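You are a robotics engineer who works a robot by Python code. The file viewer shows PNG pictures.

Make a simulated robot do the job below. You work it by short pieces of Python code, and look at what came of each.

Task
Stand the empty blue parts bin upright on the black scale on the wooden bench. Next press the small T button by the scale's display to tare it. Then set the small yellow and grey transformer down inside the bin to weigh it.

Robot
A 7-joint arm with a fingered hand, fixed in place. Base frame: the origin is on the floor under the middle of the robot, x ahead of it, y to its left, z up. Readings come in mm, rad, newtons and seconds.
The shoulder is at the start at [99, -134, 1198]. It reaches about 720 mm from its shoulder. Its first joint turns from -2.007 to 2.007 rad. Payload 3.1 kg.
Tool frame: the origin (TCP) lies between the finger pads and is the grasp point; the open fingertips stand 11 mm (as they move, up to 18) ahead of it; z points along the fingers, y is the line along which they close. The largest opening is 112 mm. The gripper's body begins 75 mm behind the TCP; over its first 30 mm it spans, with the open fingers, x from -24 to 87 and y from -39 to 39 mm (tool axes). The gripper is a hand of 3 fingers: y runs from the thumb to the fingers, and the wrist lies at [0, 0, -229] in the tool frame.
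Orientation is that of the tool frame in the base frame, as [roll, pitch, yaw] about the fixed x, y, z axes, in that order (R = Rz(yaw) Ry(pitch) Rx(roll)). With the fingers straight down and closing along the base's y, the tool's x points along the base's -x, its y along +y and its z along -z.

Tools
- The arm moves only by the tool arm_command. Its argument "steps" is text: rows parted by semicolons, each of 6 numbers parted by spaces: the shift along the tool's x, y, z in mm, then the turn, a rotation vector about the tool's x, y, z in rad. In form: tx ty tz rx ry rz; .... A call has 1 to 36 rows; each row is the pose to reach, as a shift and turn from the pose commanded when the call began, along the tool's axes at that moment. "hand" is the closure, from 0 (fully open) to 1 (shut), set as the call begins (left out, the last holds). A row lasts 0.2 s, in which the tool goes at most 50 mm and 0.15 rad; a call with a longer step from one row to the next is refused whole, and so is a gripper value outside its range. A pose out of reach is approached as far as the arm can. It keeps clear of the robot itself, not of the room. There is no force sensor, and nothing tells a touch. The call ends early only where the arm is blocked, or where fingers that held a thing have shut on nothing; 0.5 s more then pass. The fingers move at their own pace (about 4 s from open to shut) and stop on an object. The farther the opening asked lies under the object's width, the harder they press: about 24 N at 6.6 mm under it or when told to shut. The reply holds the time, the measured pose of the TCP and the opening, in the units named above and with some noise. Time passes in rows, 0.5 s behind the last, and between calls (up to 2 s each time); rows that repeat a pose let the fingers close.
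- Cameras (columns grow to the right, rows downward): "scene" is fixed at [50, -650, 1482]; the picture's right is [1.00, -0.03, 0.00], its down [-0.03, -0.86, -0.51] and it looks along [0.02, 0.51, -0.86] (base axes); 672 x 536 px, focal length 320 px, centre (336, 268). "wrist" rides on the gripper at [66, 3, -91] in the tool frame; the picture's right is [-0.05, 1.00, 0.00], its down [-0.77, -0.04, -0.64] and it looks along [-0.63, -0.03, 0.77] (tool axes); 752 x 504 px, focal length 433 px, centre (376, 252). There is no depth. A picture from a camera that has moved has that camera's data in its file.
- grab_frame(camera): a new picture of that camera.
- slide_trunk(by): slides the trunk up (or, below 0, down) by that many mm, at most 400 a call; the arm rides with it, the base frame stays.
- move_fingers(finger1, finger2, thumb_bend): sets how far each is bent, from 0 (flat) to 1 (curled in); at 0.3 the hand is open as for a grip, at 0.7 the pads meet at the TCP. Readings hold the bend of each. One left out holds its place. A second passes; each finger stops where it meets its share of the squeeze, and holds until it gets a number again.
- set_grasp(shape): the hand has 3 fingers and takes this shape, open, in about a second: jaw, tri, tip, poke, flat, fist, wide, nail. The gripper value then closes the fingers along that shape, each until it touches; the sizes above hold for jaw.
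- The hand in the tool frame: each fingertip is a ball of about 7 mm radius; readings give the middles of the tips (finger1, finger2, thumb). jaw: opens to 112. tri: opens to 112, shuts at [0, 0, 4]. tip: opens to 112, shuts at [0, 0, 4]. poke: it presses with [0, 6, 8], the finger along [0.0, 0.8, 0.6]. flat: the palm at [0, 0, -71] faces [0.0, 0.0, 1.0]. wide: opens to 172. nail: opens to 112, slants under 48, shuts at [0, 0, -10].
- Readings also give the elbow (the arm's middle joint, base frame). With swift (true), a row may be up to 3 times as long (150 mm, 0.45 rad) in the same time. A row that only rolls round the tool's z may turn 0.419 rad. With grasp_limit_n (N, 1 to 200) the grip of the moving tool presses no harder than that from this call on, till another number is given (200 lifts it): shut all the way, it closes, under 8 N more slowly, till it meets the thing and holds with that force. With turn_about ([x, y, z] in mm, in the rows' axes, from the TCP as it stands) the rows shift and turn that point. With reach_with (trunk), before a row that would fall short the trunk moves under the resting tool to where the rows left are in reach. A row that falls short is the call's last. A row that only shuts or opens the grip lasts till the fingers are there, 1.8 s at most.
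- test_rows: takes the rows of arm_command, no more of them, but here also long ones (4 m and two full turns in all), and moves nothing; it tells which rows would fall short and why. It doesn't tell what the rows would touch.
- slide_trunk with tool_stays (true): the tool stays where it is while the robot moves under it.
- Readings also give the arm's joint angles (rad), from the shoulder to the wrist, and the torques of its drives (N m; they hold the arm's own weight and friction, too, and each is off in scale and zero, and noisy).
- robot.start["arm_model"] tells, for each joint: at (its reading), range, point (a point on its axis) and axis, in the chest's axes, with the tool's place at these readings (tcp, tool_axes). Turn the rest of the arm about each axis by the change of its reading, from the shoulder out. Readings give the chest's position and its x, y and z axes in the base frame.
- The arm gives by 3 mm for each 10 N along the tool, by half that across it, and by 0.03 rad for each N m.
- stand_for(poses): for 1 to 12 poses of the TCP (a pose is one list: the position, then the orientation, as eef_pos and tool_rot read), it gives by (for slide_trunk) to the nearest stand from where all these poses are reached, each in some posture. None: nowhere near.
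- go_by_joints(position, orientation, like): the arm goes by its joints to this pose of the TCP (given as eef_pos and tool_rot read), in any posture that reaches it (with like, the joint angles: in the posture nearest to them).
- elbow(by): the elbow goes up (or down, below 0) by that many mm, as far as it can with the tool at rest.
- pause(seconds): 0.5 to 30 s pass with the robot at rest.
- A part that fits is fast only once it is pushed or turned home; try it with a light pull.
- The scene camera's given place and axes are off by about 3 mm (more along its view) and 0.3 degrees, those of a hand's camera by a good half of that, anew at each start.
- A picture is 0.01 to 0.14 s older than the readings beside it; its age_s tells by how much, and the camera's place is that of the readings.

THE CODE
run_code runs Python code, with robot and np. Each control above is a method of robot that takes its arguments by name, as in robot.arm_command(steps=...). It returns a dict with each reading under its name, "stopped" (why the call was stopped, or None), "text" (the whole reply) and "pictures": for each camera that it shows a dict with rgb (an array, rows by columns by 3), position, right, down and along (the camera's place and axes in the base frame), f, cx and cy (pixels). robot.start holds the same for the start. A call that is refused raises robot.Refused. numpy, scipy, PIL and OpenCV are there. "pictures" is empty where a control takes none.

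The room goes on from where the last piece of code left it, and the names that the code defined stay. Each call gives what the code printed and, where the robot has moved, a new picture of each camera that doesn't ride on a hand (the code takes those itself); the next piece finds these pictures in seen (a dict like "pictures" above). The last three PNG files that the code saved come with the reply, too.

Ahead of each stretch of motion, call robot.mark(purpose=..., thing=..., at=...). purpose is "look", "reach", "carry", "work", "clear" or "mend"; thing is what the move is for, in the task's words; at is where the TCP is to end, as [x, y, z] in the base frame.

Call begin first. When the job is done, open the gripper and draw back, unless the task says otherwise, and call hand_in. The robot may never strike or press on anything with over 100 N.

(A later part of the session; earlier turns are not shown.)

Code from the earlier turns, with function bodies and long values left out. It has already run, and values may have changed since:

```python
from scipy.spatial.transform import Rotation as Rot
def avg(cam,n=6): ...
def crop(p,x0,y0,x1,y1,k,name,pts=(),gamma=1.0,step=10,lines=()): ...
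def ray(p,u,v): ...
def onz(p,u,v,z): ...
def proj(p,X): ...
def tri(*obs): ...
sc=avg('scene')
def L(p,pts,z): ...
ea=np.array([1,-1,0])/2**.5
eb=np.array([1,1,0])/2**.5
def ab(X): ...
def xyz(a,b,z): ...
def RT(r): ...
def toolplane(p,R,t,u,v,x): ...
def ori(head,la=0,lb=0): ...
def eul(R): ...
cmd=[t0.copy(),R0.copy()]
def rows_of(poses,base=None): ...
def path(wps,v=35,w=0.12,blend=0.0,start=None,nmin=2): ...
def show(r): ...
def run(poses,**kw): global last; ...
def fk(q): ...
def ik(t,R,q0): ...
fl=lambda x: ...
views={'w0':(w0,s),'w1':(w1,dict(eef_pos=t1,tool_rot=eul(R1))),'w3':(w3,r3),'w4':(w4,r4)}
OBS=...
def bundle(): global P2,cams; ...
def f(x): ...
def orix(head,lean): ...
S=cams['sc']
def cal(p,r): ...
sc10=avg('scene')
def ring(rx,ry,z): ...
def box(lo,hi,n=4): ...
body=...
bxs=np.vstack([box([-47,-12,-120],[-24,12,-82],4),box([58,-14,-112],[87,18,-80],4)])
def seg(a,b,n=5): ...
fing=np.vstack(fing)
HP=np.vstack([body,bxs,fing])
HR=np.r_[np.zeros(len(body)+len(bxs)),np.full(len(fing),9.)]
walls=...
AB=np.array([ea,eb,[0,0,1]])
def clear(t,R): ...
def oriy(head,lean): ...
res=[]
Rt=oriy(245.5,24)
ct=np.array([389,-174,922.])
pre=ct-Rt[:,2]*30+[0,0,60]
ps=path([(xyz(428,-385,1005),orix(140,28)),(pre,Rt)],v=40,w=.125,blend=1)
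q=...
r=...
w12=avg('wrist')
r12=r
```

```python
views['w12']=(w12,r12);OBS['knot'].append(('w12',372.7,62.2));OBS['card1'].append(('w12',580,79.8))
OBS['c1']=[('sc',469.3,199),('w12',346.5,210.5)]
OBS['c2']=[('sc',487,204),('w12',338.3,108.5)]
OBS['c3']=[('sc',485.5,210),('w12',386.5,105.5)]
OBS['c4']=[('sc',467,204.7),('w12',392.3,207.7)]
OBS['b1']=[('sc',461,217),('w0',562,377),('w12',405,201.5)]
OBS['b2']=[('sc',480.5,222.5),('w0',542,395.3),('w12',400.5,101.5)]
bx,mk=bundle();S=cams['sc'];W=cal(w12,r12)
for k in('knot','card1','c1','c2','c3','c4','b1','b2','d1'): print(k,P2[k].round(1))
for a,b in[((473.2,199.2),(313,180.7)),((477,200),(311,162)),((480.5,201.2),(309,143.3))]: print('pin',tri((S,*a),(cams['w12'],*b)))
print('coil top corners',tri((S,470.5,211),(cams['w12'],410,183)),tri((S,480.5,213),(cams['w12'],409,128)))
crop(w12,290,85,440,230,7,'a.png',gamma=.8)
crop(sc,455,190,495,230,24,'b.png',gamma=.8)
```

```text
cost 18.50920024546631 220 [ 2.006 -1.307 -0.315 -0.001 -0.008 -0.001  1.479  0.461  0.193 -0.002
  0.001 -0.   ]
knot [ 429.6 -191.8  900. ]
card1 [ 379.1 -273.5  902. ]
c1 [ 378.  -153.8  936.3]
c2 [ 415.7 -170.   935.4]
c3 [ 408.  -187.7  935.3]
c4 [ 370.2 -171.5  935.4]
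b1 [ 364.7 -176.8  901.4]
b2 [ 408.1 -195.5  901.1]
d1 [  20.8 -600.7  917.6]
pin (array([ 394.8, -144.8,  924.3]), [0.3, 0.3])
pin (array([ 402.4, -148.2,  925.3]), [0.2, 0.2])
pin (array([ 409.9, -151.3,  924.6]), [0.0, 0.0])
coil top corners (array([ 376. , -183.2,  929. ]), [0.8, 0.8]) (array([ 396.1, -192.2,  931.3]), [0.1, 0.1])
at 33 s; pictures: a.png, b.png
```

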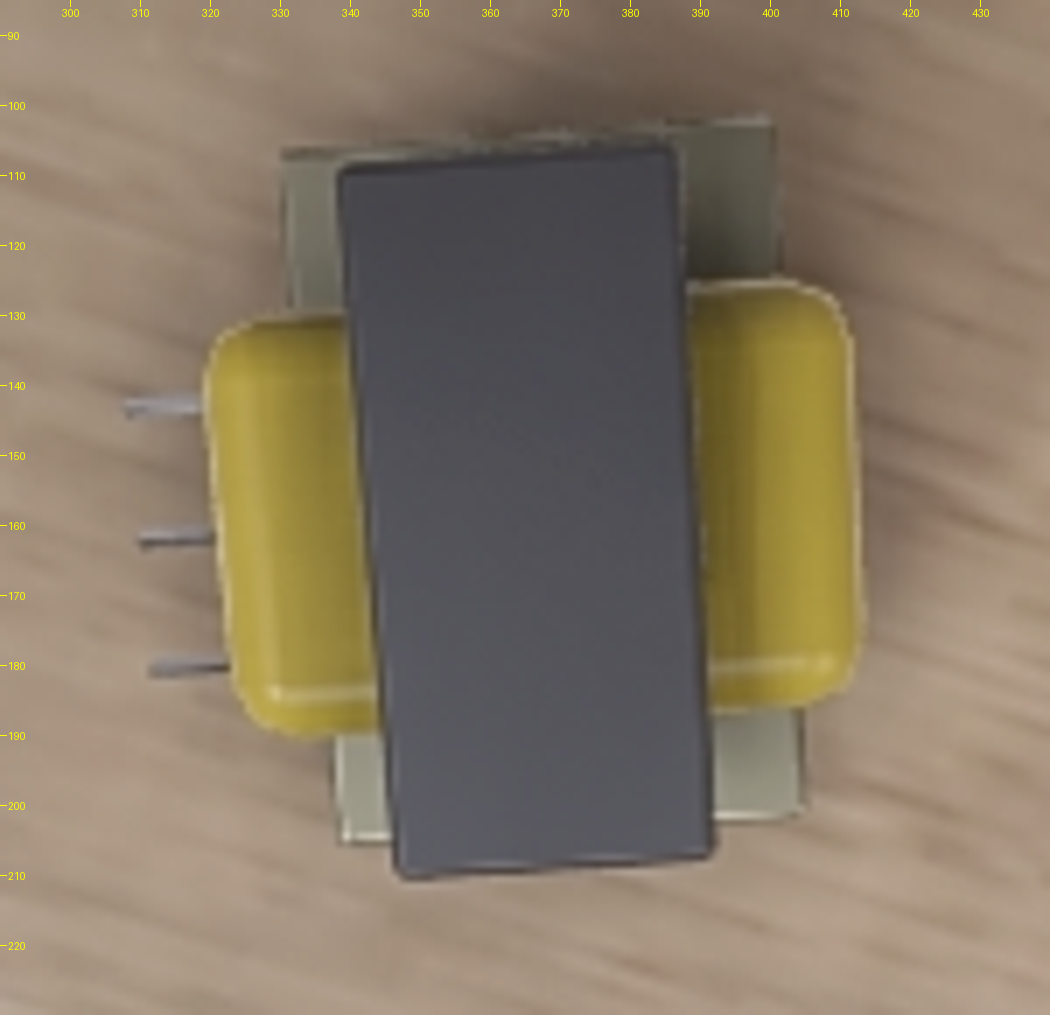

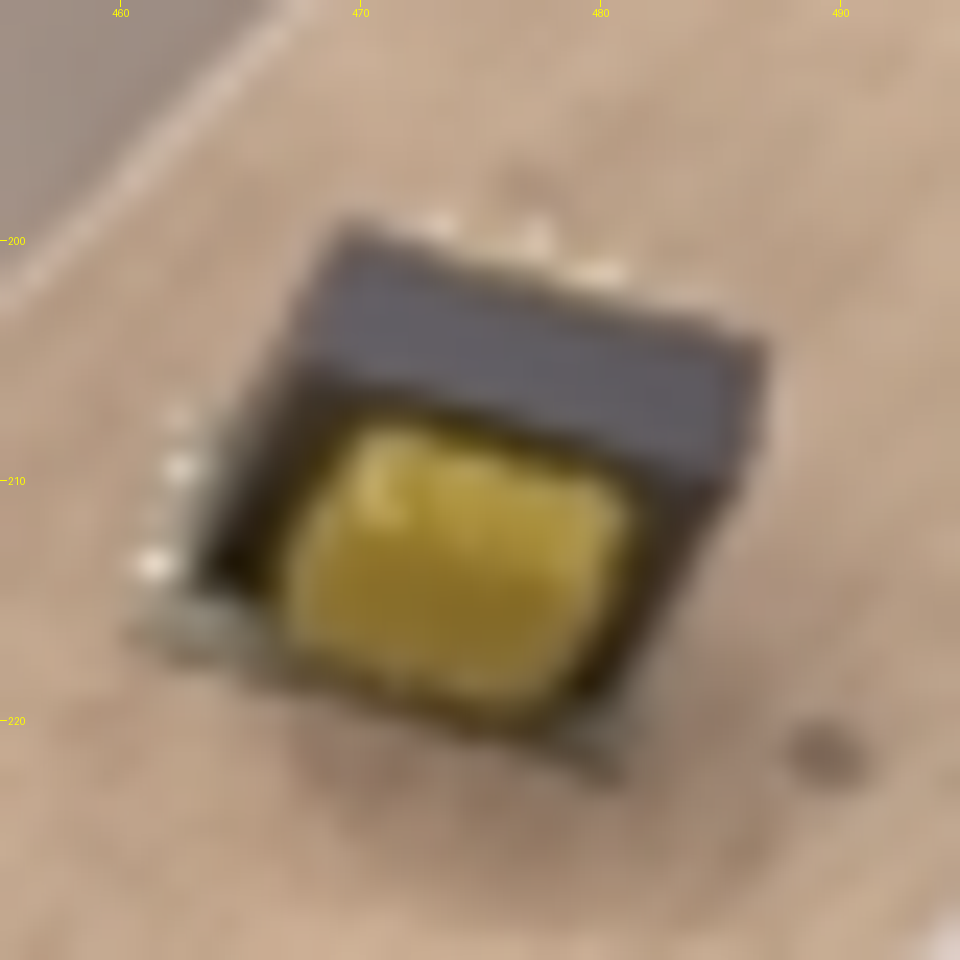

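```python
cc=np.mean([onz(W,*OBS[k][-1][1:],935.5) for k in('c1','c2','c3','c4')],0);print(cc)
C=[onz(W,*OBS[k][-1][1:],935.5) for k in('c1','c2','c3','c4')]
d=(C[0]-C[1])+(C[3]-C[2]);hd=np.degrees(np.arctan2(d[1],d[0]));print(hd,np.linalg.norm(d)/2,np.linalg.norm(C[0]-C[3]))
Rt2=oriy(hd,24);tipc=np.array([cc[0],cc[1],923.]);gt=tipc-Rt2[:,2]*4
ps=path([(gt+[0,0,38],Rt2)],v=25,w=.135)
Rb=oriy(173,24)
print(len(ps),robot.test_rows(steps=rows_of(ps+[(gt,Rt2),(gt+[0,0,160],Rt2),(xyz(574,-372,1085),Rb),(xyz(574,-372,948),Rb)]))['text'])
q=np.array(last['joint angles'])
for t,R in ps+[(gt,Rt2)]+path([(gt+[0,0,100],Rt2),(xyz(574,-372,1085),Rb),(xyz(574,-372,948),Rb)],start=(gt,Rt2),v=60):
    q,e=ik(t,R,q);print(q.round(2),round(e,1))
```

```text
[ 392.945 -170.578  935.5  ]
156.6657989433149 41.123691588925794 19.437543899424433
13 would fall short: row 16, 17 (row 16: joint 5 at its end (1 is at the shoulder); short by 51.0 mm and 0.017 rad; another posture of the arm reaches the last pose; with reach_with the robot looks for a place from which the rows are in reach)
fingertips at the last pose, as now bent (base frame): [[82.0, -671.0, 947.0], [85.0, -653.0, 939.0], [203.0, -676.0, 944.0]]
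[-0.63  1.67  0.43  2.35  1.57  0.21 -0.51] 0.0
[-0.74  1.72  0.47  2.3   1.7   0.15 -0.47] 0.0
[-0.85  1.77  0.52  2.23  1.81  0.07 -0.4 ] 0.0
[-0.95  1.81  0.56  2.16  1.9  -0.01 -0.31] 0.0
[-1.02  1.83  0.61  2.09  1.96 -0.09 -0.21] 0.0
[-1.06  1.82  0.64  2.03  2.02 -0.17 -0.1 ] 0.0
[-1.08  1.8   0.68  1.98  2.07 -0.25  0.  ] 0.0
[-1.08  1.77  0.71  1.93  2.13 -0.32  0.1 ] 0.0
[-1.07  1.72  0.75  1.88  2.19 -0.4   0.18] 0.0
[-1.05  1.68  0.78  1.83  2.25 -0.47  0.26] 0.0
[-1.02  1.64  0.81  1.78  2.31 -0.54  0.33] 0.0
[-0.99  1.59  0.85  1.72  2.38 -0.61  0.4 ] 0.0
[-0.97  1.58  0.86  1.7   2.4  -0.63  0.43] 0.0
[-0.99  1.59  0.99  1.64  2.32 -0.58  0.52] 0.0
[-0.98  1.59  0.9   1.68  2.38 -0.61  0.46] 0.0
[-0.97  1.57  0.72  1.72  2.49 -0.72  0.31] 0.0
[-0.91  1.63  0.65  1.74  2.51 -0.71  0.15] 0.0
[-0.8   1.68  0.64  1.73  2.52 -0.65 -0.04] 0.0
[-0.66  1.7   0.65  1.69  2.57 -0.6  -0.26] 0.0
[-0.5   1.67  0.67  1.61  2.65 -0.58 -0.5 ] 0.0
[-0.32  1.62  0.71  1.51  2.76 -0.59 -0.75] 0.0
[-0.12  1.52  0.76  1.38  2.86 -0.63 -0.96] 0.0
[ 0.46  0.97  0.63  1.6   2.86 -0.54 -1.  ] 0.0
[ 0.96  0.43  0.62  1.58  2.86 -0.56 -0.99] 0.0
[ 1.64 -0.39  0.78  1.26  2.86 -0.74 -0.92] 0.0
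[ 1.8  -0.53  1.03  0.8   2.86 -0.93 -1.01] 18.4
[ 1.77 -0.48  1.12  0.86  2.86 -0.78 -1.  ] 11.7
[ 1.72 -0.41  1.25  0.84  2.86 -0.67 -0.99] 6.6
[ 1.7  -0.38  1.31  0.81  2.86 -0.64 -1.  ] 5.4
at 33 s; pictures: scene
```

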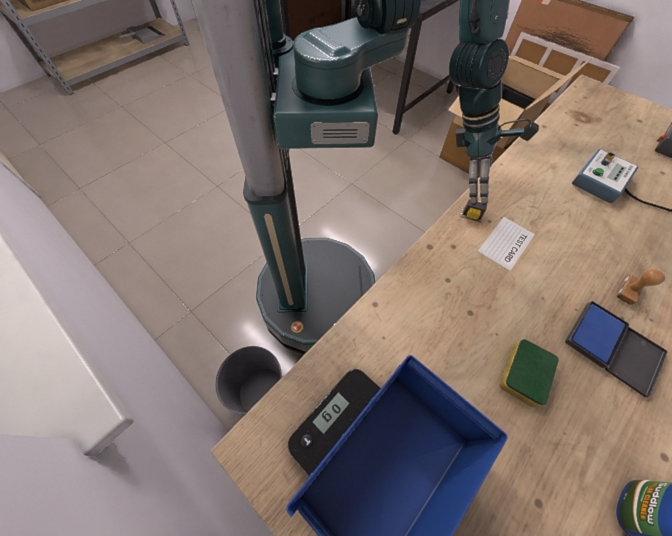

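```python
Rt=oriy(hd+90,24)@Rot.from_rotvec([0.004,0,0]).as_matrix()
tipc=np.array([cc[0],cc[1],915.]);gt=tipc-Rt[:,2]*4;gc=gt-np.array([0.8,1.5,-2.])
ps=path([(gc+[0,0,40],Rt),(gc,Rt)],v=8,blend=1.5)
t=robot.test_rows(steps=rows_of(ps+[(gt+[0,0,120],Rt),(xyz(574,-372,1085),Rb),(xyz(574,-372,940),Rb)]))['text'];print(len(ps),t)
assert 'every row' in t
robot.mark(purpose='reach',thing='yellow and grey transformer',at=fl(gt))
r=run(ps,hand=0.46);r13=r;print(gt)
w13=avg('wrist')
crop(w13,150,70,650,400,3,'a.png',step=20,gamma=.8,pts=[proj(cal(w13,r13),c) for c in C])
```

```text
13 every row is in reach
fingertips at the last pose, as now bent (base frame): [[82.0, -671.0, 939.0], [85.0, -653.0, 931.0], [203.0, -676.0, 936.0]]
stopped None t 36.3 pos [390.7, -169.6, 917.9] ab [396.2 156.3 917.9] rot [3.136, -0.42, -0.406] w 59.7
 q [-1.025, 1.995, 0.92, 1.925, 1.857, 0.225, -0.817] tau [-0.43, 0.56, -8.17, -2.19, 0.14, 0.16, -0.06] 
 tips [[9.9, 37.6, 4.1], [-10.3, 37.4, 4.1], [0.6, -38.4, 4.2]] bend [0.49, 0.49, 0.49] chest [1.2, 1.2, 1218.8]
 err [ 0.1  1.8 -2.8] [-0.009  0.001 -0.001]
[ 391.445 -169.949  918.654]
at 36 s; pictures: scene, a.png
```

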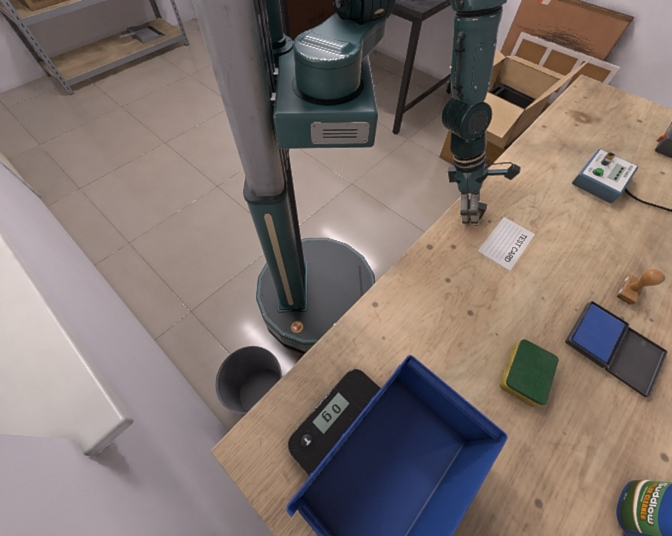

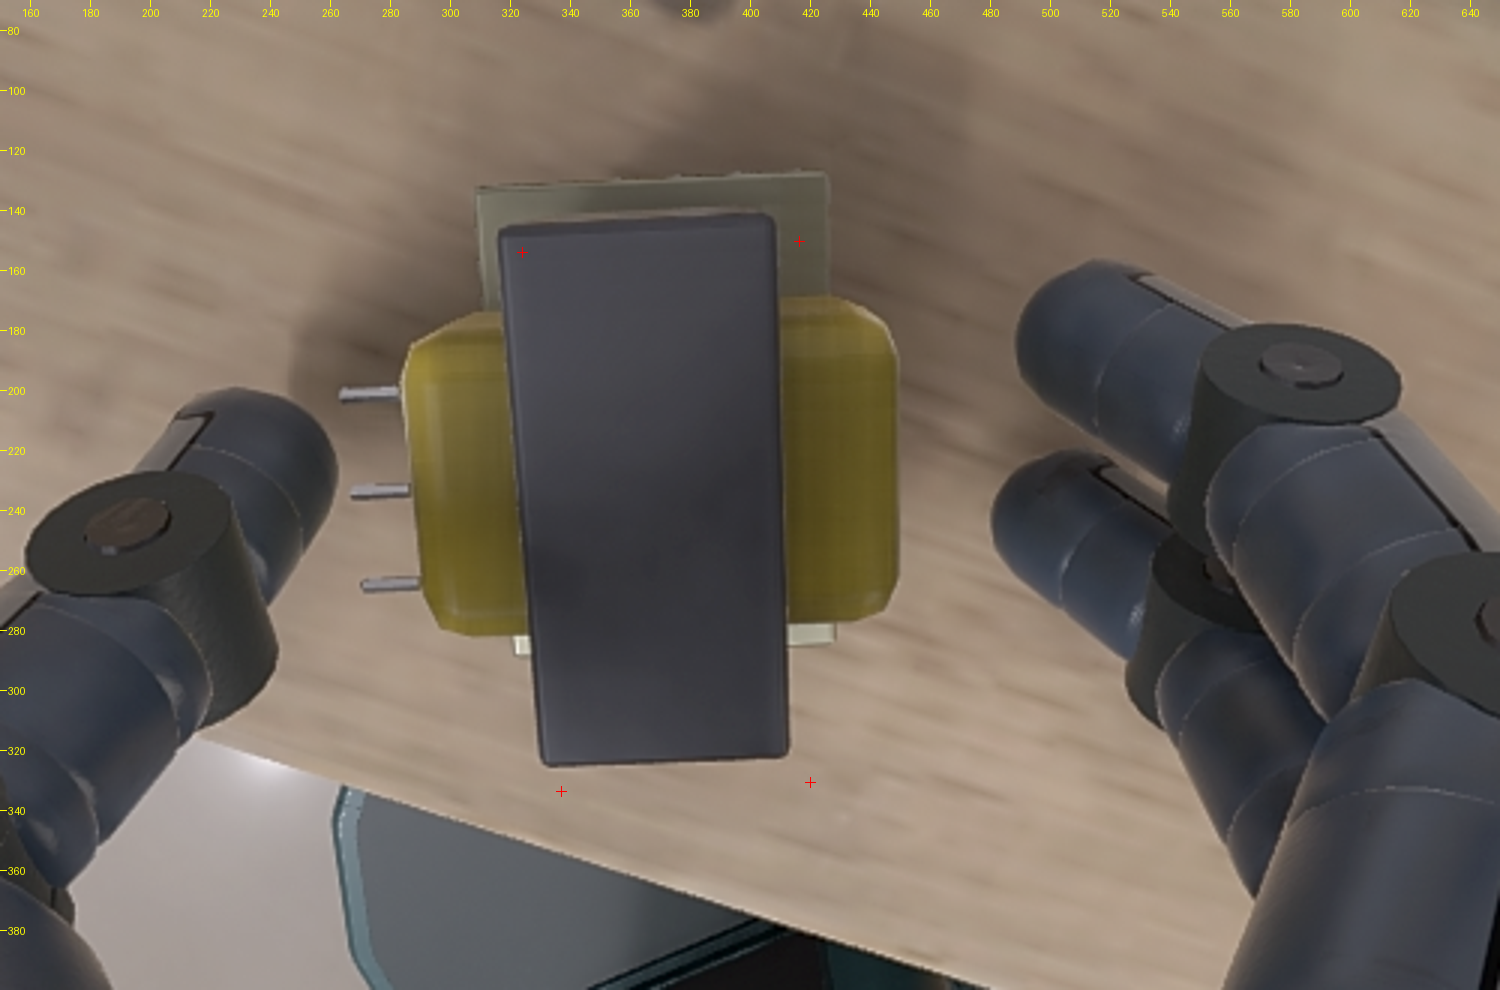

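```python
W13=cal(w13,r13);R13,t13=RT(r13)
px13=[(330.5,326),(315.5,145.5),(408.5,140.5),(413.5,322)]
C13=[onz(W13,*p,935.5) for p in px13];c13=np.mean(C13,0)
print(c13,np.linalg.norm(C13[0]-C13[1]),np.linalg.norm(C13[1]-C13[2]))
dl=c13-(t13+R13[:,2]*4);dl[2]=0.8;print(dl)
assert np.linalg.norm(dl)<5
r=run([(cmd[0]+dl,Rt)]*6,hand=1.0,grasp_limit_n=14);r14=r
w14=avg('wrist')
crop(w14,150,70,650,400,3,'a.png',step=20,gamma=.8)
```

```text
[ 395.462 -169.966  935.5  ] 40.96666024898164 19.346731690191316
[3.273 0.299 0.8  ]
stopped None t 37.9 pos [393.7, -169.1, 918.9] ab [398.  158.8 918.9] rot [-3.139, -0.415, -0.401] w 35.9
 q [-0.986, 1.962, 0.911, 1.937, 1.833, 0.23, -0.801] tau [-0.45, 0.24, -8.29, -2.14, 0.11, 0.24, -0.03] 
 tips [[9.7, 25.5, 4.7], [-10.0, 24.6, 3.4], [-0.1, -24.5, 3.0]] bend [0.57, 0.57, 0.58] chest [1.3, 1.2, 1218.7]
 err [-0.2  2.  -2.6] [ 0.001 -0.004 -0.006]
at 38 s; pictures: scene, a.png
```

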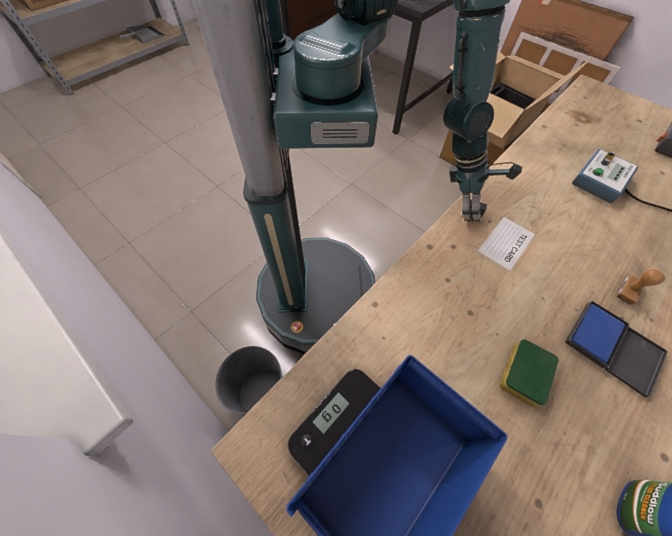

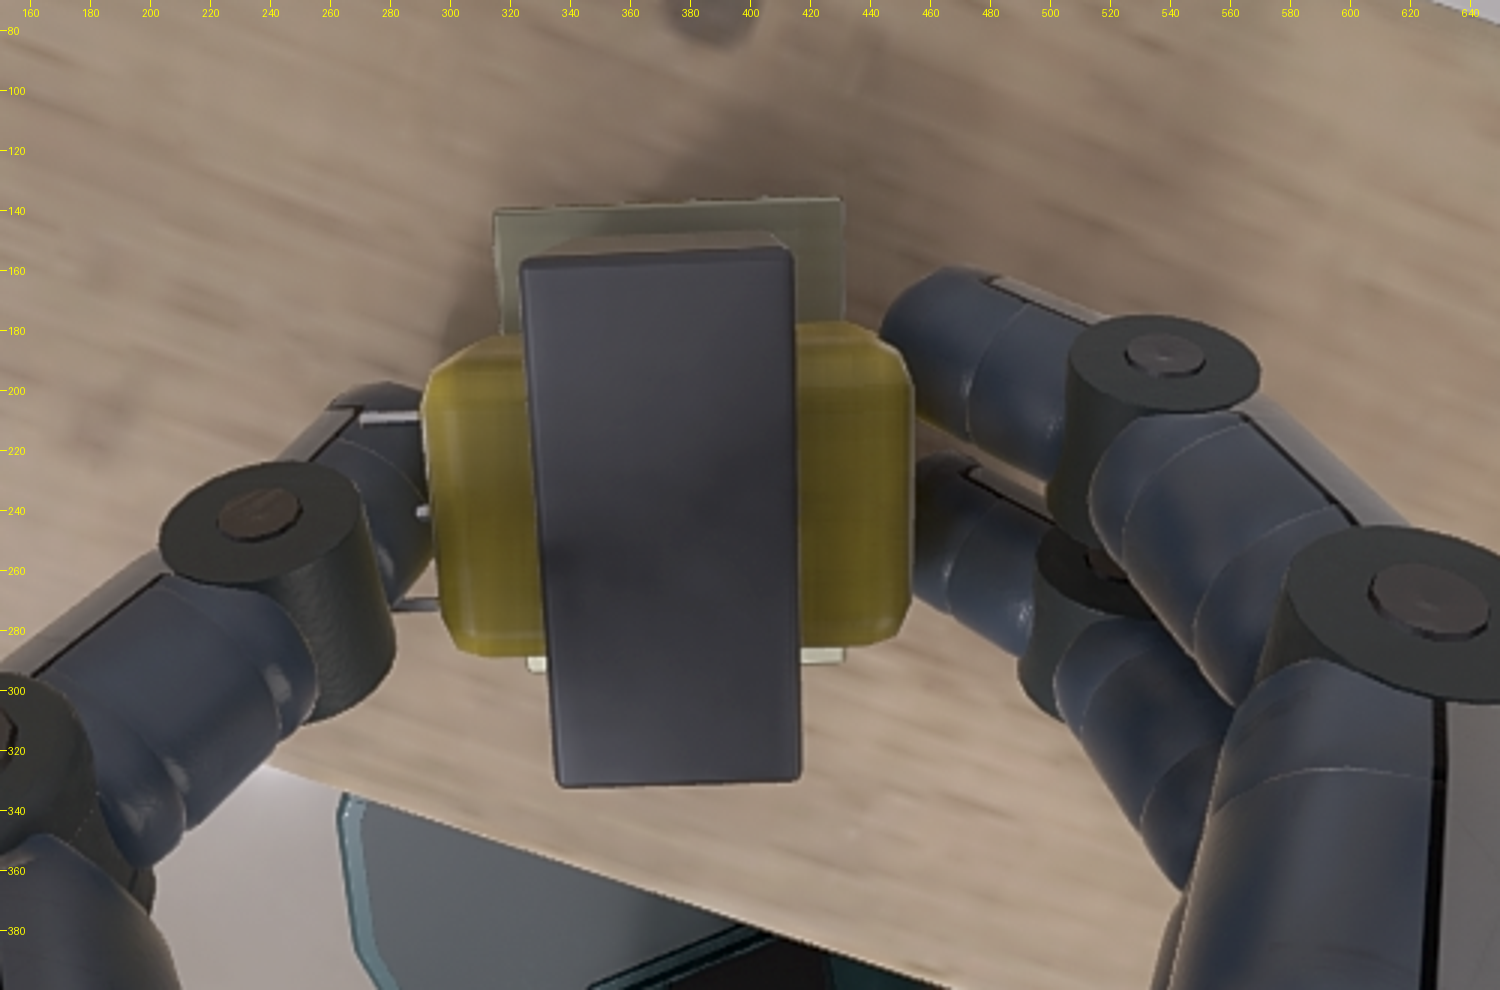

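```python
robot.mark(purpose='carry',thing='yellow and grey transformer',at=fl(xyz(574,-372,941)))
r=run(path([(cmd[0]+[-2,-4,50],Rt)],v=14));r15=r
w15=avg('wrist')
crop(w15,150,70,650,400,3,'a.png',step=20,gamma=.8)
crop(sc10,370,340,530,536,5,'b.png',gamma=.6)
print('floor',ab(P2['floorFar']),ab(P2['rib2b']),ab(P2['binTopBackFar']),ab(P2['knot2']))
```

```text
stopped None t 39.3 pos [390.5, -172.7, 970.5] ab [398.2 154.  970.5] rot [-3.14, -0.413, -0.399] w 35.3
 q [-0.759, 1.78, 0.661, 2.154, 1.637, 0.239, -0.648] tau [0.35, 0.01, -7.44, -2.32, 0.09, 0.29, -0.01] 
 tips [[9.7, 25.5, 4.7], [-10.0, 24.6, 3.4], [-0.1, -24.5, 3.0]] bend [0.57, 0.57, 0.58] chest [1.5, 1.0, 1218.7]
 err [-1.4  2.4 -1. ] [ 0.001 -0.006 -0.008]
floor [610.1 -82.9 905.9] [ 462.2 -224.3  905.5] [ 386.   -77.3 1022.7] [417.2  48.4 900.1]
at 39 s; pictures: scene, a.png, b.png
```

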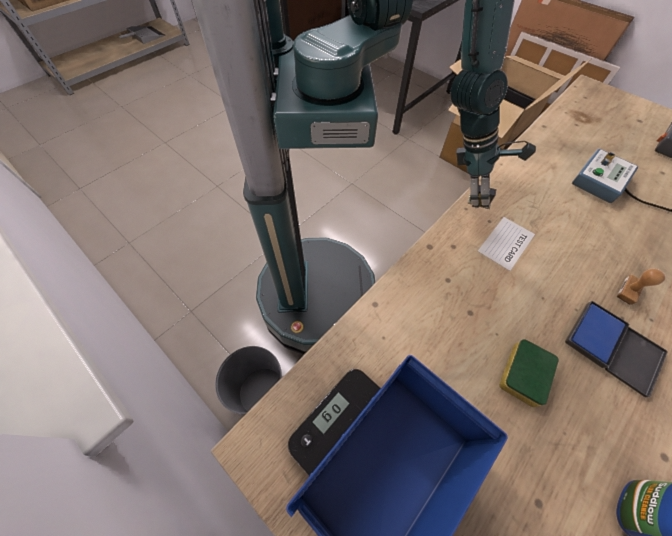

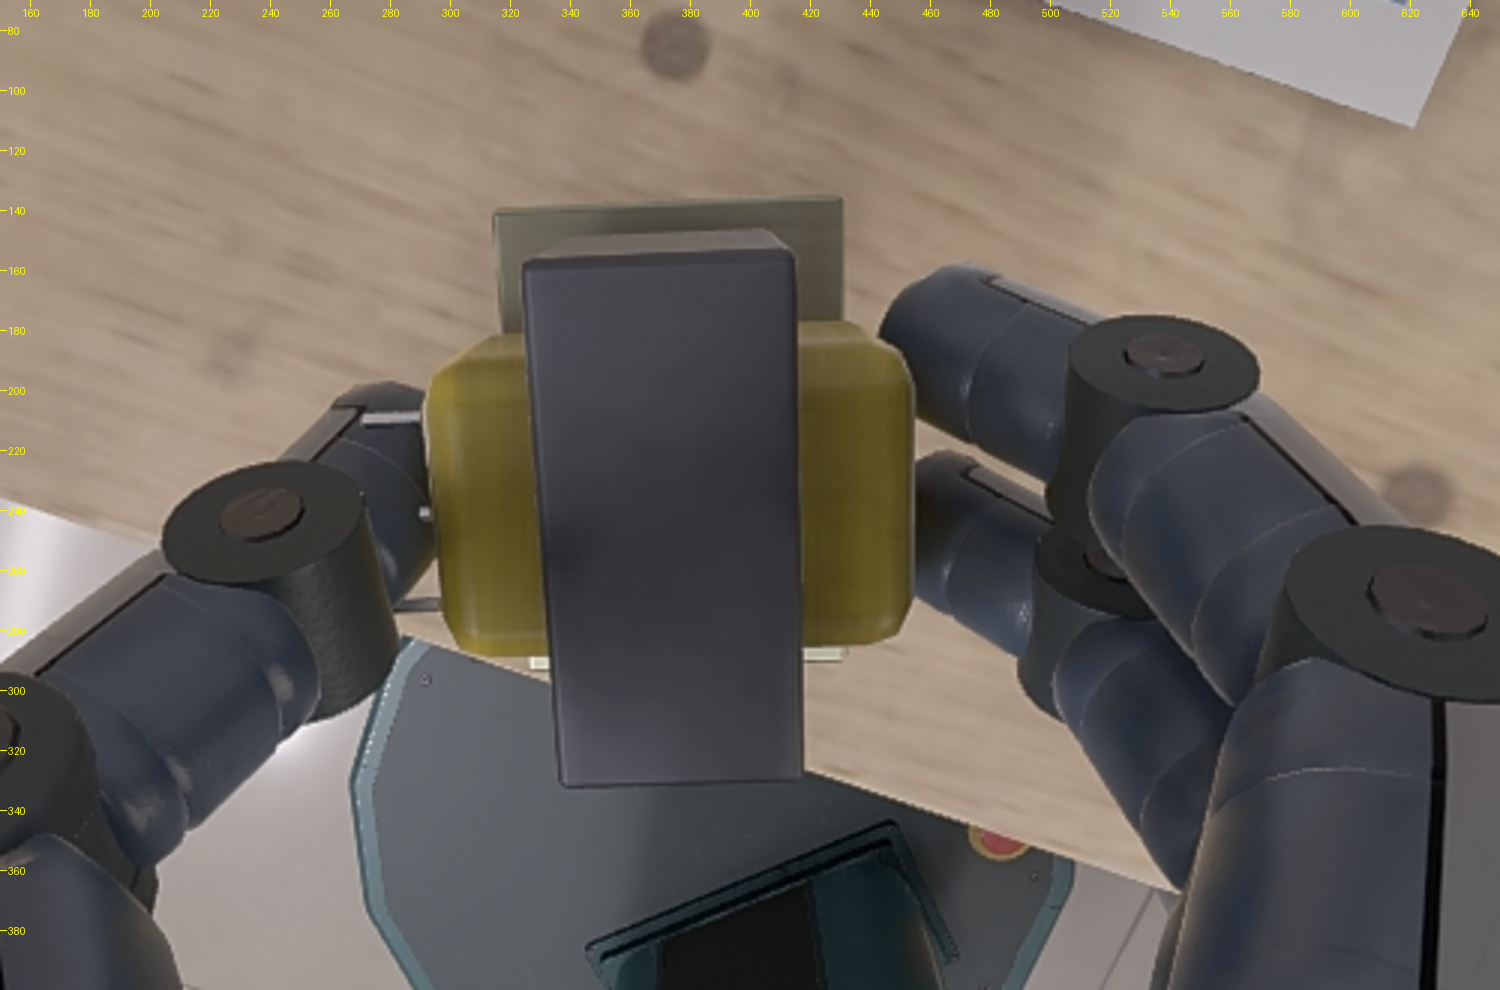

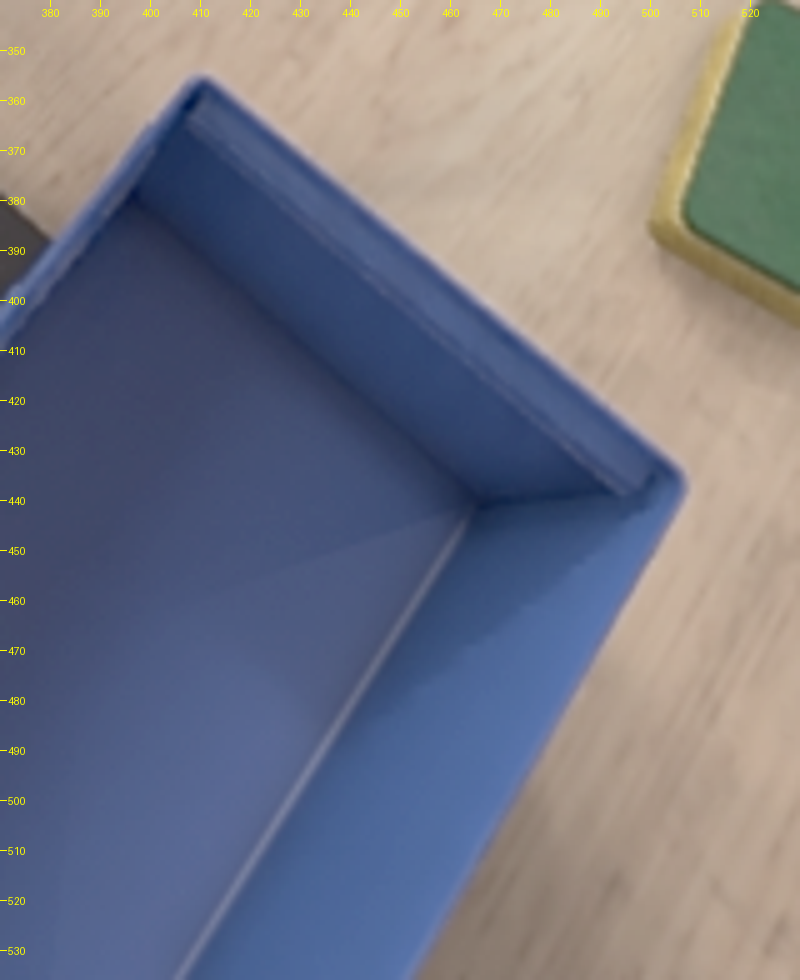

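```python
Rb=oriy(173,23.7)
ps=path([(xyz(450,-20,1070),oriy(222,23.7)),(xyz(530,-230,1092),oriy(187,23.7)),(xyz(567,-362,1088),Rb),(xyz(571,-369,1030),Rb)],v=34,w=.11,blend=1)
t=robot.test_rows(steps=rows_of(ps+[(xyz(574,-372,940),Rb)]))['text'];print(len(ps),t)
print([round(clear(*p)) for p in ps],[round(clear(xyz(574,-372,z),Rb)) for z in range(1020,935,-10)])
assert 'every row' in t
r=run(ps);r16=r
w16=avg('wrist');sc16=avg('scene')
W=cal(w16,r16);cs=[xyz(a,b,1040) for a,b in[(491,-400),(491,-262),(636,-262),(636,-400)]]
crop(w16,0,0,752,504,2,'a.png',step=50,gamma=.6,lines=[(proj(W,a),proj(W,b)) for a,b in zip(cs,cs[1:])])
crop(sc16,240,300,560,536,4,'b.png',gamma=.7)
```

```text
20 every row is in reach
fingertips at the last pose, as now bent (base frame): [[117.0, -675.0, 940.0], [119.0, -657.0, 932.0], [167.0, -671.0, 937.0]]
[348, 320, 292, 265, 238, 214, 187, 158, 129, 100, 74, 53, 37, 34, 37, 40, 42, 35, 23, 20] [18, 17, 17, 17, 17, 17, 17, 14, 14]
stopped None t 44.7 pos [143.6, -661.9, 1029.4] ab [ 569.6 -366.5 1029.4] rot [3.138, -0.413, -1.689] w 35.3
 q [1.004, 0.524, 1.119, 0.822, -0.096, 0.792, 1.787] tau [0.47, -0.23, -11.24, -4.67, -0.11, -0.41, 0.03] 
 tips [[9.7, 25.5, 4.7], [-10.0, 24.6, 3.4], [-0.1, -24.5, 3.0]] bend [0.57, 0.57, 0.58] chest [0.7, -3.6, 1219.0]
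 err [ 0.8  2.8 -0.6] [-0.002 -0.001 -0.004]
at 45 s; pictures: scene, a.png, b.png
```

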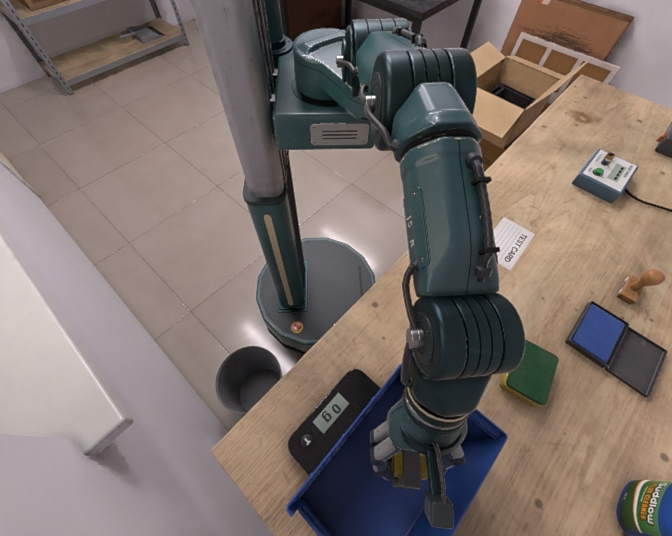

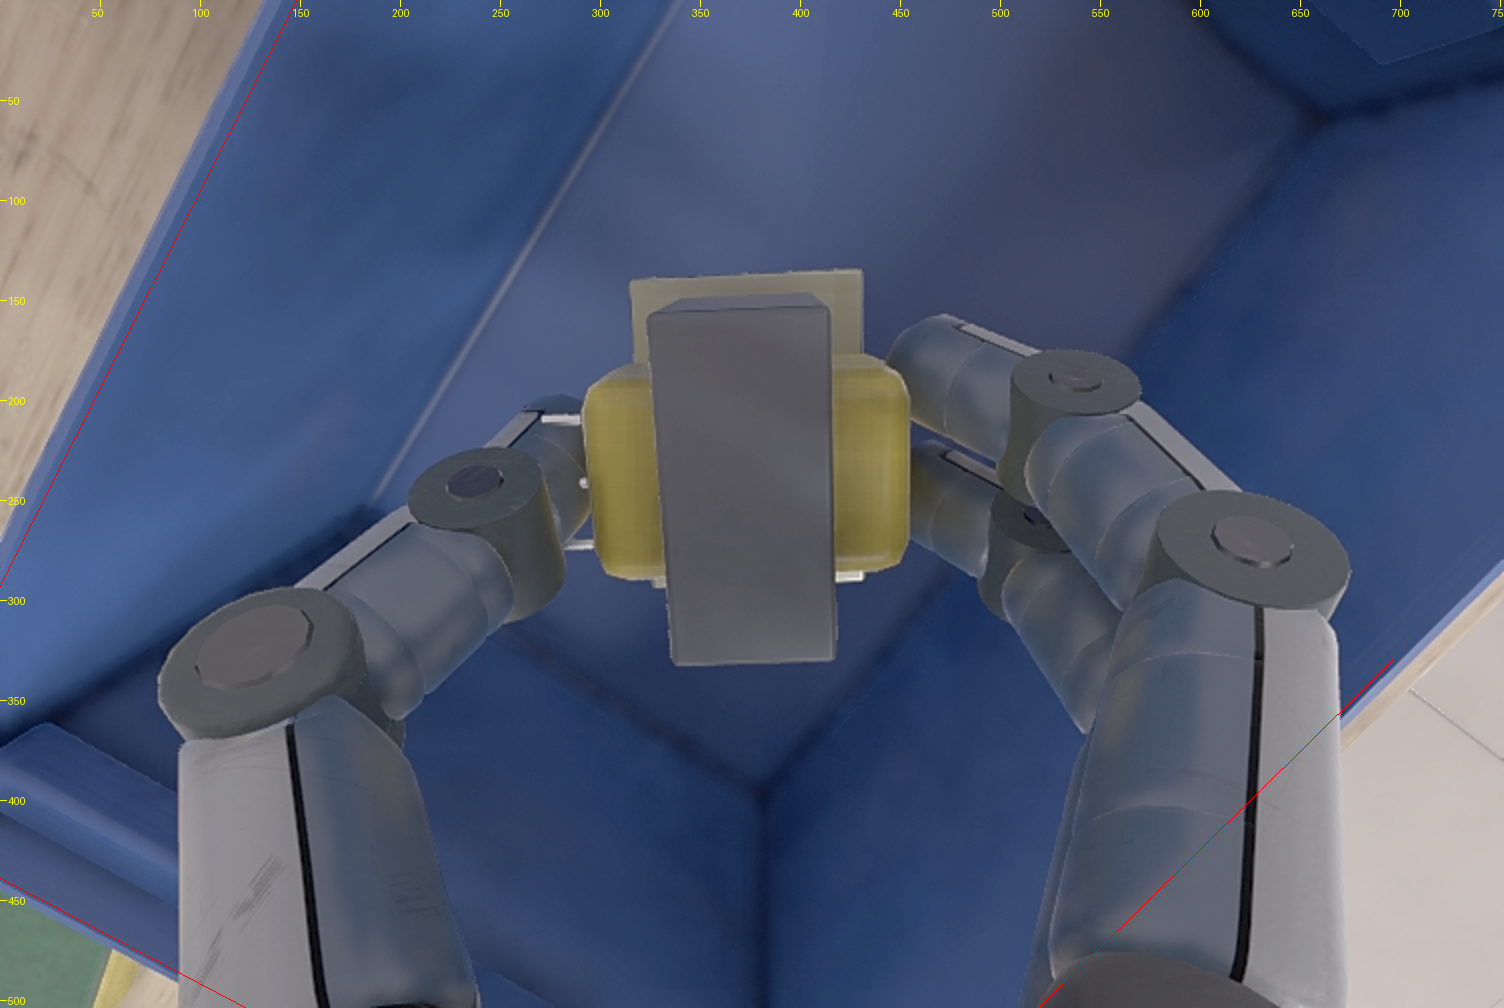

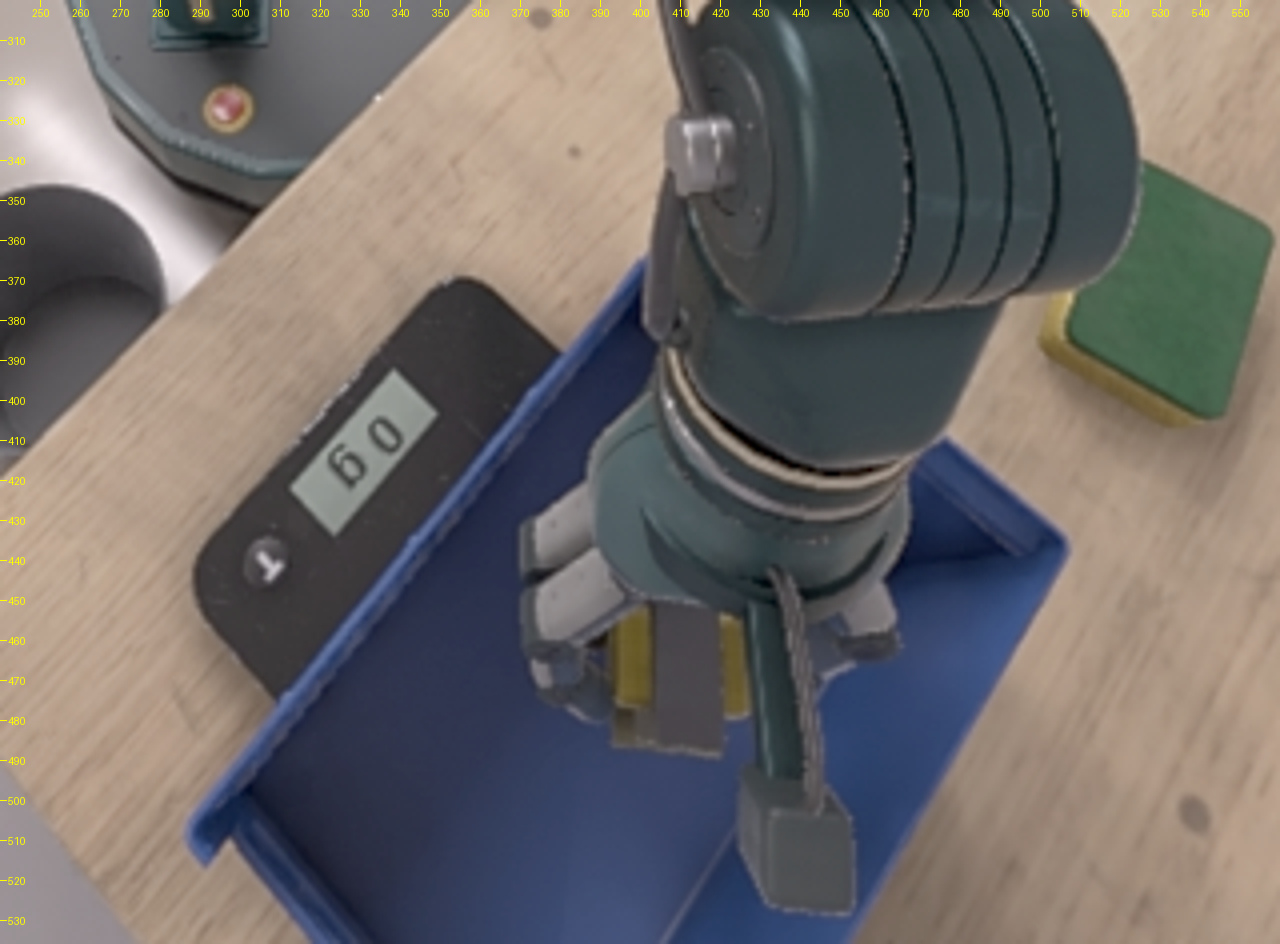

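```python
for a,b in[((465,440.5),(184,255)),((397,379),(381,397))]:
    X,e=tri((S,*a),(W,*b));print(ab(X),e)
ps=[(xyz(a,b,z),Rb) for a,b,z in[(571.5,-370,1020),(572.5,-371,1000),(574,-372,980),(575,-373,963),(575,-373,952),(575,-373,946),(575,-373,943),(575,-373,941.3)]]
r=run(ps);r17=r
w17=avg('wrist');sc17=avg('scene')
crop(w17,0,0,752,504,2,'a.png',step=50,gamma=.6)
crop(sc17,240,300,560,536,4,'b.png',gamma=.7)
```

```text
[ 638.4 -258.   885.2] [1.0, 1.0]
[ 497.1 -268.4  923.7] [1.3, 1.3]
stopped None t 46.7 pos [141.8, -667.3, 941.5] ab [ 572.1 -371.6  941.5] rot [3.138, -0.413, -1.689] w 35.3
 q [1.065, 0.447, 1.367, 0.716, -0.124, 0.654, 1.831] tau [-0.27, 0.16, -11.42, -4.09, -0.05, -0.45, -0.02] 
 tips [[9.7, 25.5, 4.7], [-10.0, 24.6, 3.4], [-0.1, -24.5, 3.0]] bend [0.57, 0.57, 0.58] chest [0.5, -3.9, 1219.1]
 err [-1.   3.   0.2] [-0.002 -0.001 -0.004]
at 47 s; pictures: scene, a.png, b.png
```

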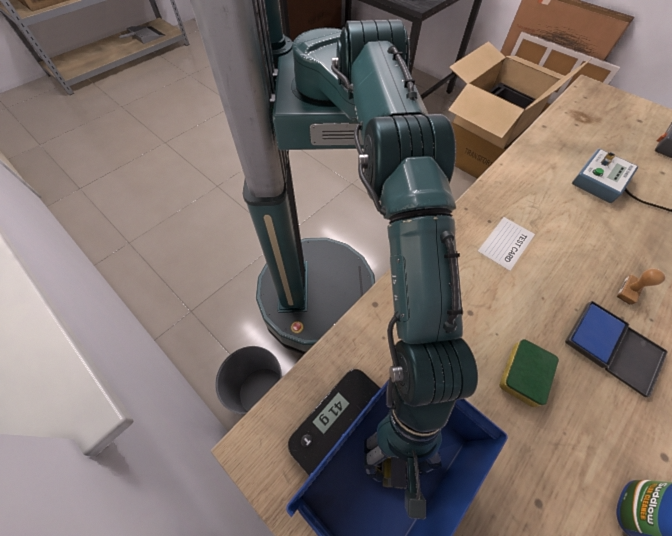

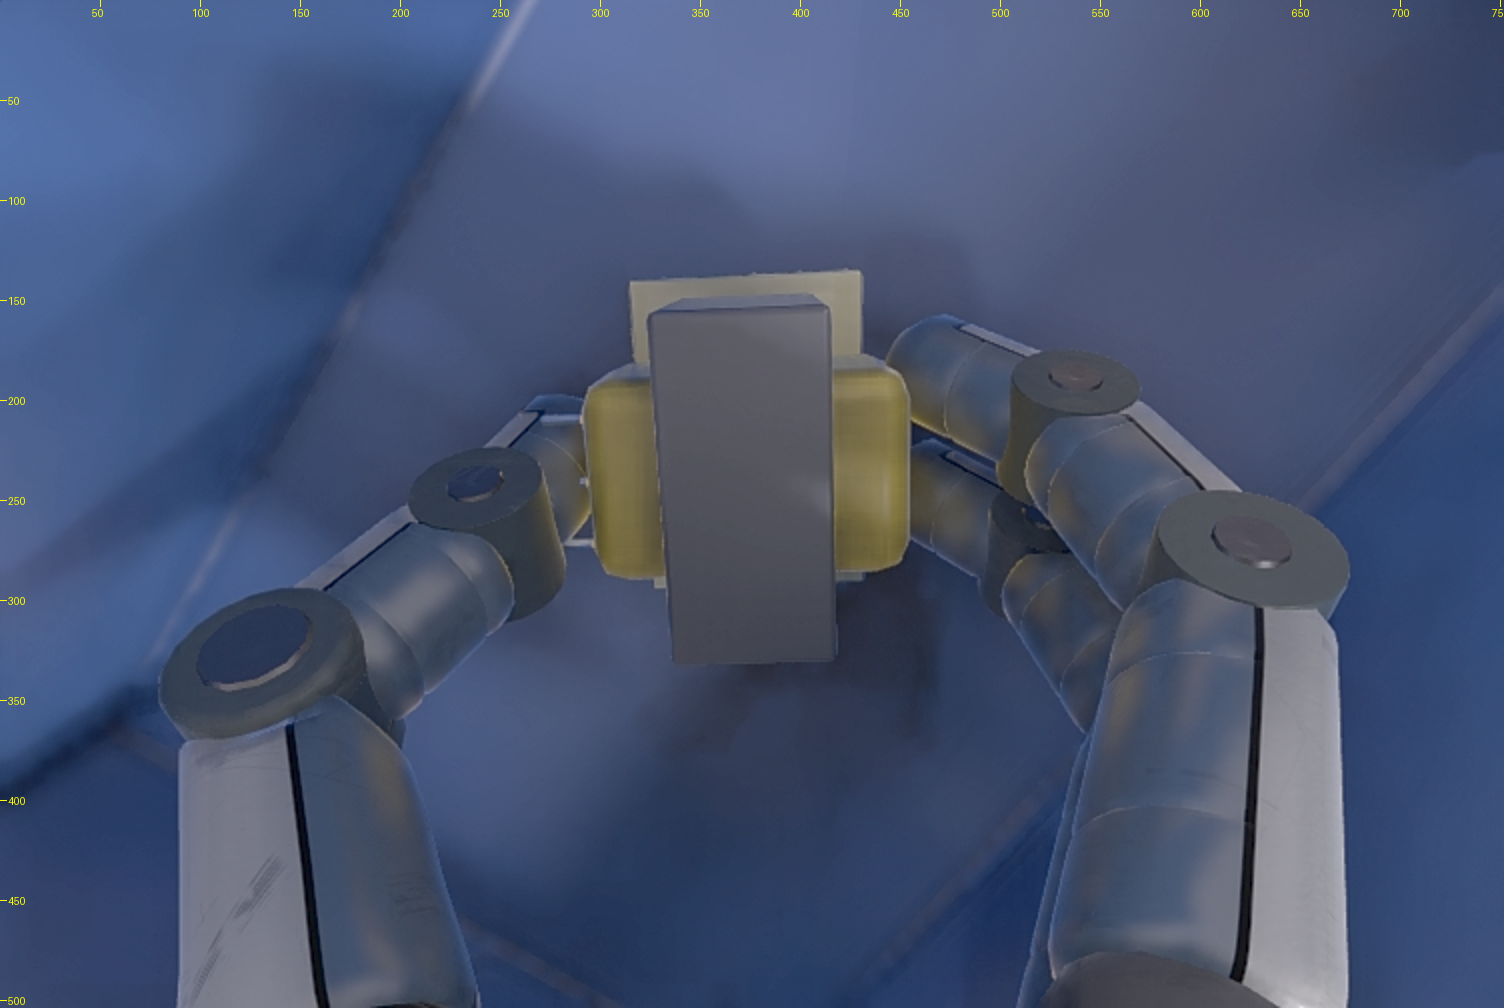

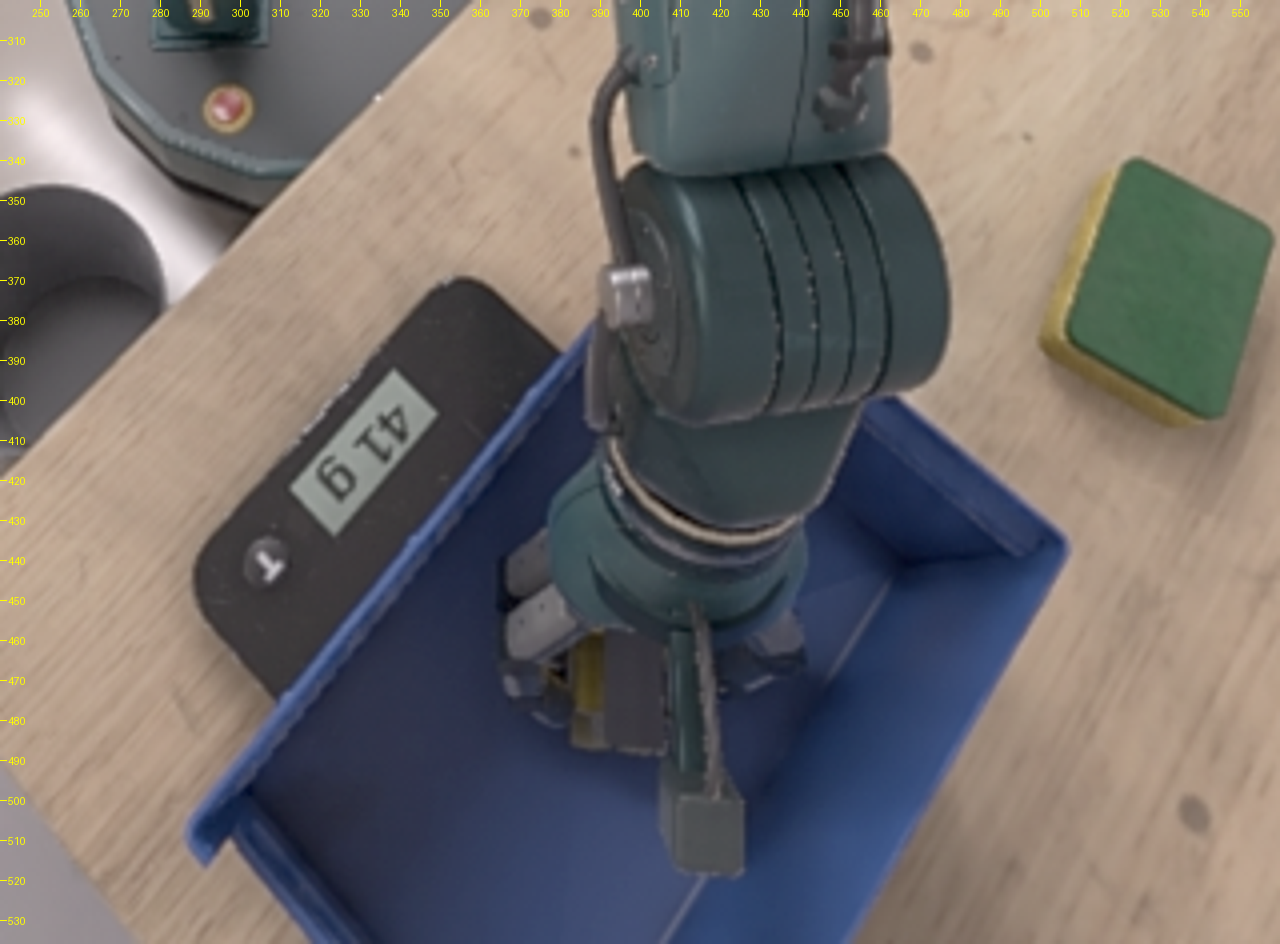

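```python
robot.mark(purpose='clear',thing='yellow and grey transformer',at=fl(xyz(490,-260,1150)))
p0=xyz(575,-373,940.8)
ps=[(p0,Rb)]*5+path([(xyz(575,-373,975),Rb),(xyz(571,-369,1030),Rb),(xyz(566,-361,1080),Rb)],v=20,blend=.7,start=(p0,Rb))
r=run(ps,hand=0.48)
w18=avg('wrist')
crop(w18,0,0,752,504,2,'a.png',step=50,gamma=.6)
if not r['stopped']:
    r=run(path([(xyz(490,-260,1150),oriy(180,18))],v=20),hand=0.0)
sc19=avg('scene')
crop(sc19,240,300,560,536,4,'b.png',gamma=.7)
```

```text
stopped None t 50.8 pos [146.1, -653.1, 1079.7] ab [ 565.1 -358.5 1079.7] rot [3.138, -0.413, -1.689] w 57.8
 q [0.979, 0.546, 0.995, 0.85, -0.091, 0.888, 1.778] tau [0.3, -0.24, -9.87, -3.95, -0.04, -0.25, 0.01] 
 tips [[10.2, 36.0, 4.8], [-10.4, 36.0, 3.0], [0.1, -36.2, 3.8]] bend [0.49, 0.49, 0.49] chest [0.6, -3.5, 1219.1]
 err [ 1.1  2.4 -0.3] [-0.002 -0.001 -0.004]
stopped None t 53.0 pos [162.0, -528.5, 1147.9] ab [ 488.3 -259.2 1147.9] rot [3.139, -0.315, -1.572] w 110.3
 q [0.696, 0.887, 0.49, 1.419, 0.002, 0.918, 1.559] tau [0.32, -0.31, -7.49, -3.93, -0.03, -0.19, 0.02] 
 tips [[9.7, 62.3, 3.7], [-10.5, 62.5, 4.4], [0.4, -62.8, 2.9]] bend [0.3, 0.3, 0.31] chest [-0.0, -2.3, 1219.6]
 err [-0.6  1.8 -2.1] [-0.003  0.001  0.001]
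at 53 s; pictures: scene, a.png, b.png
```

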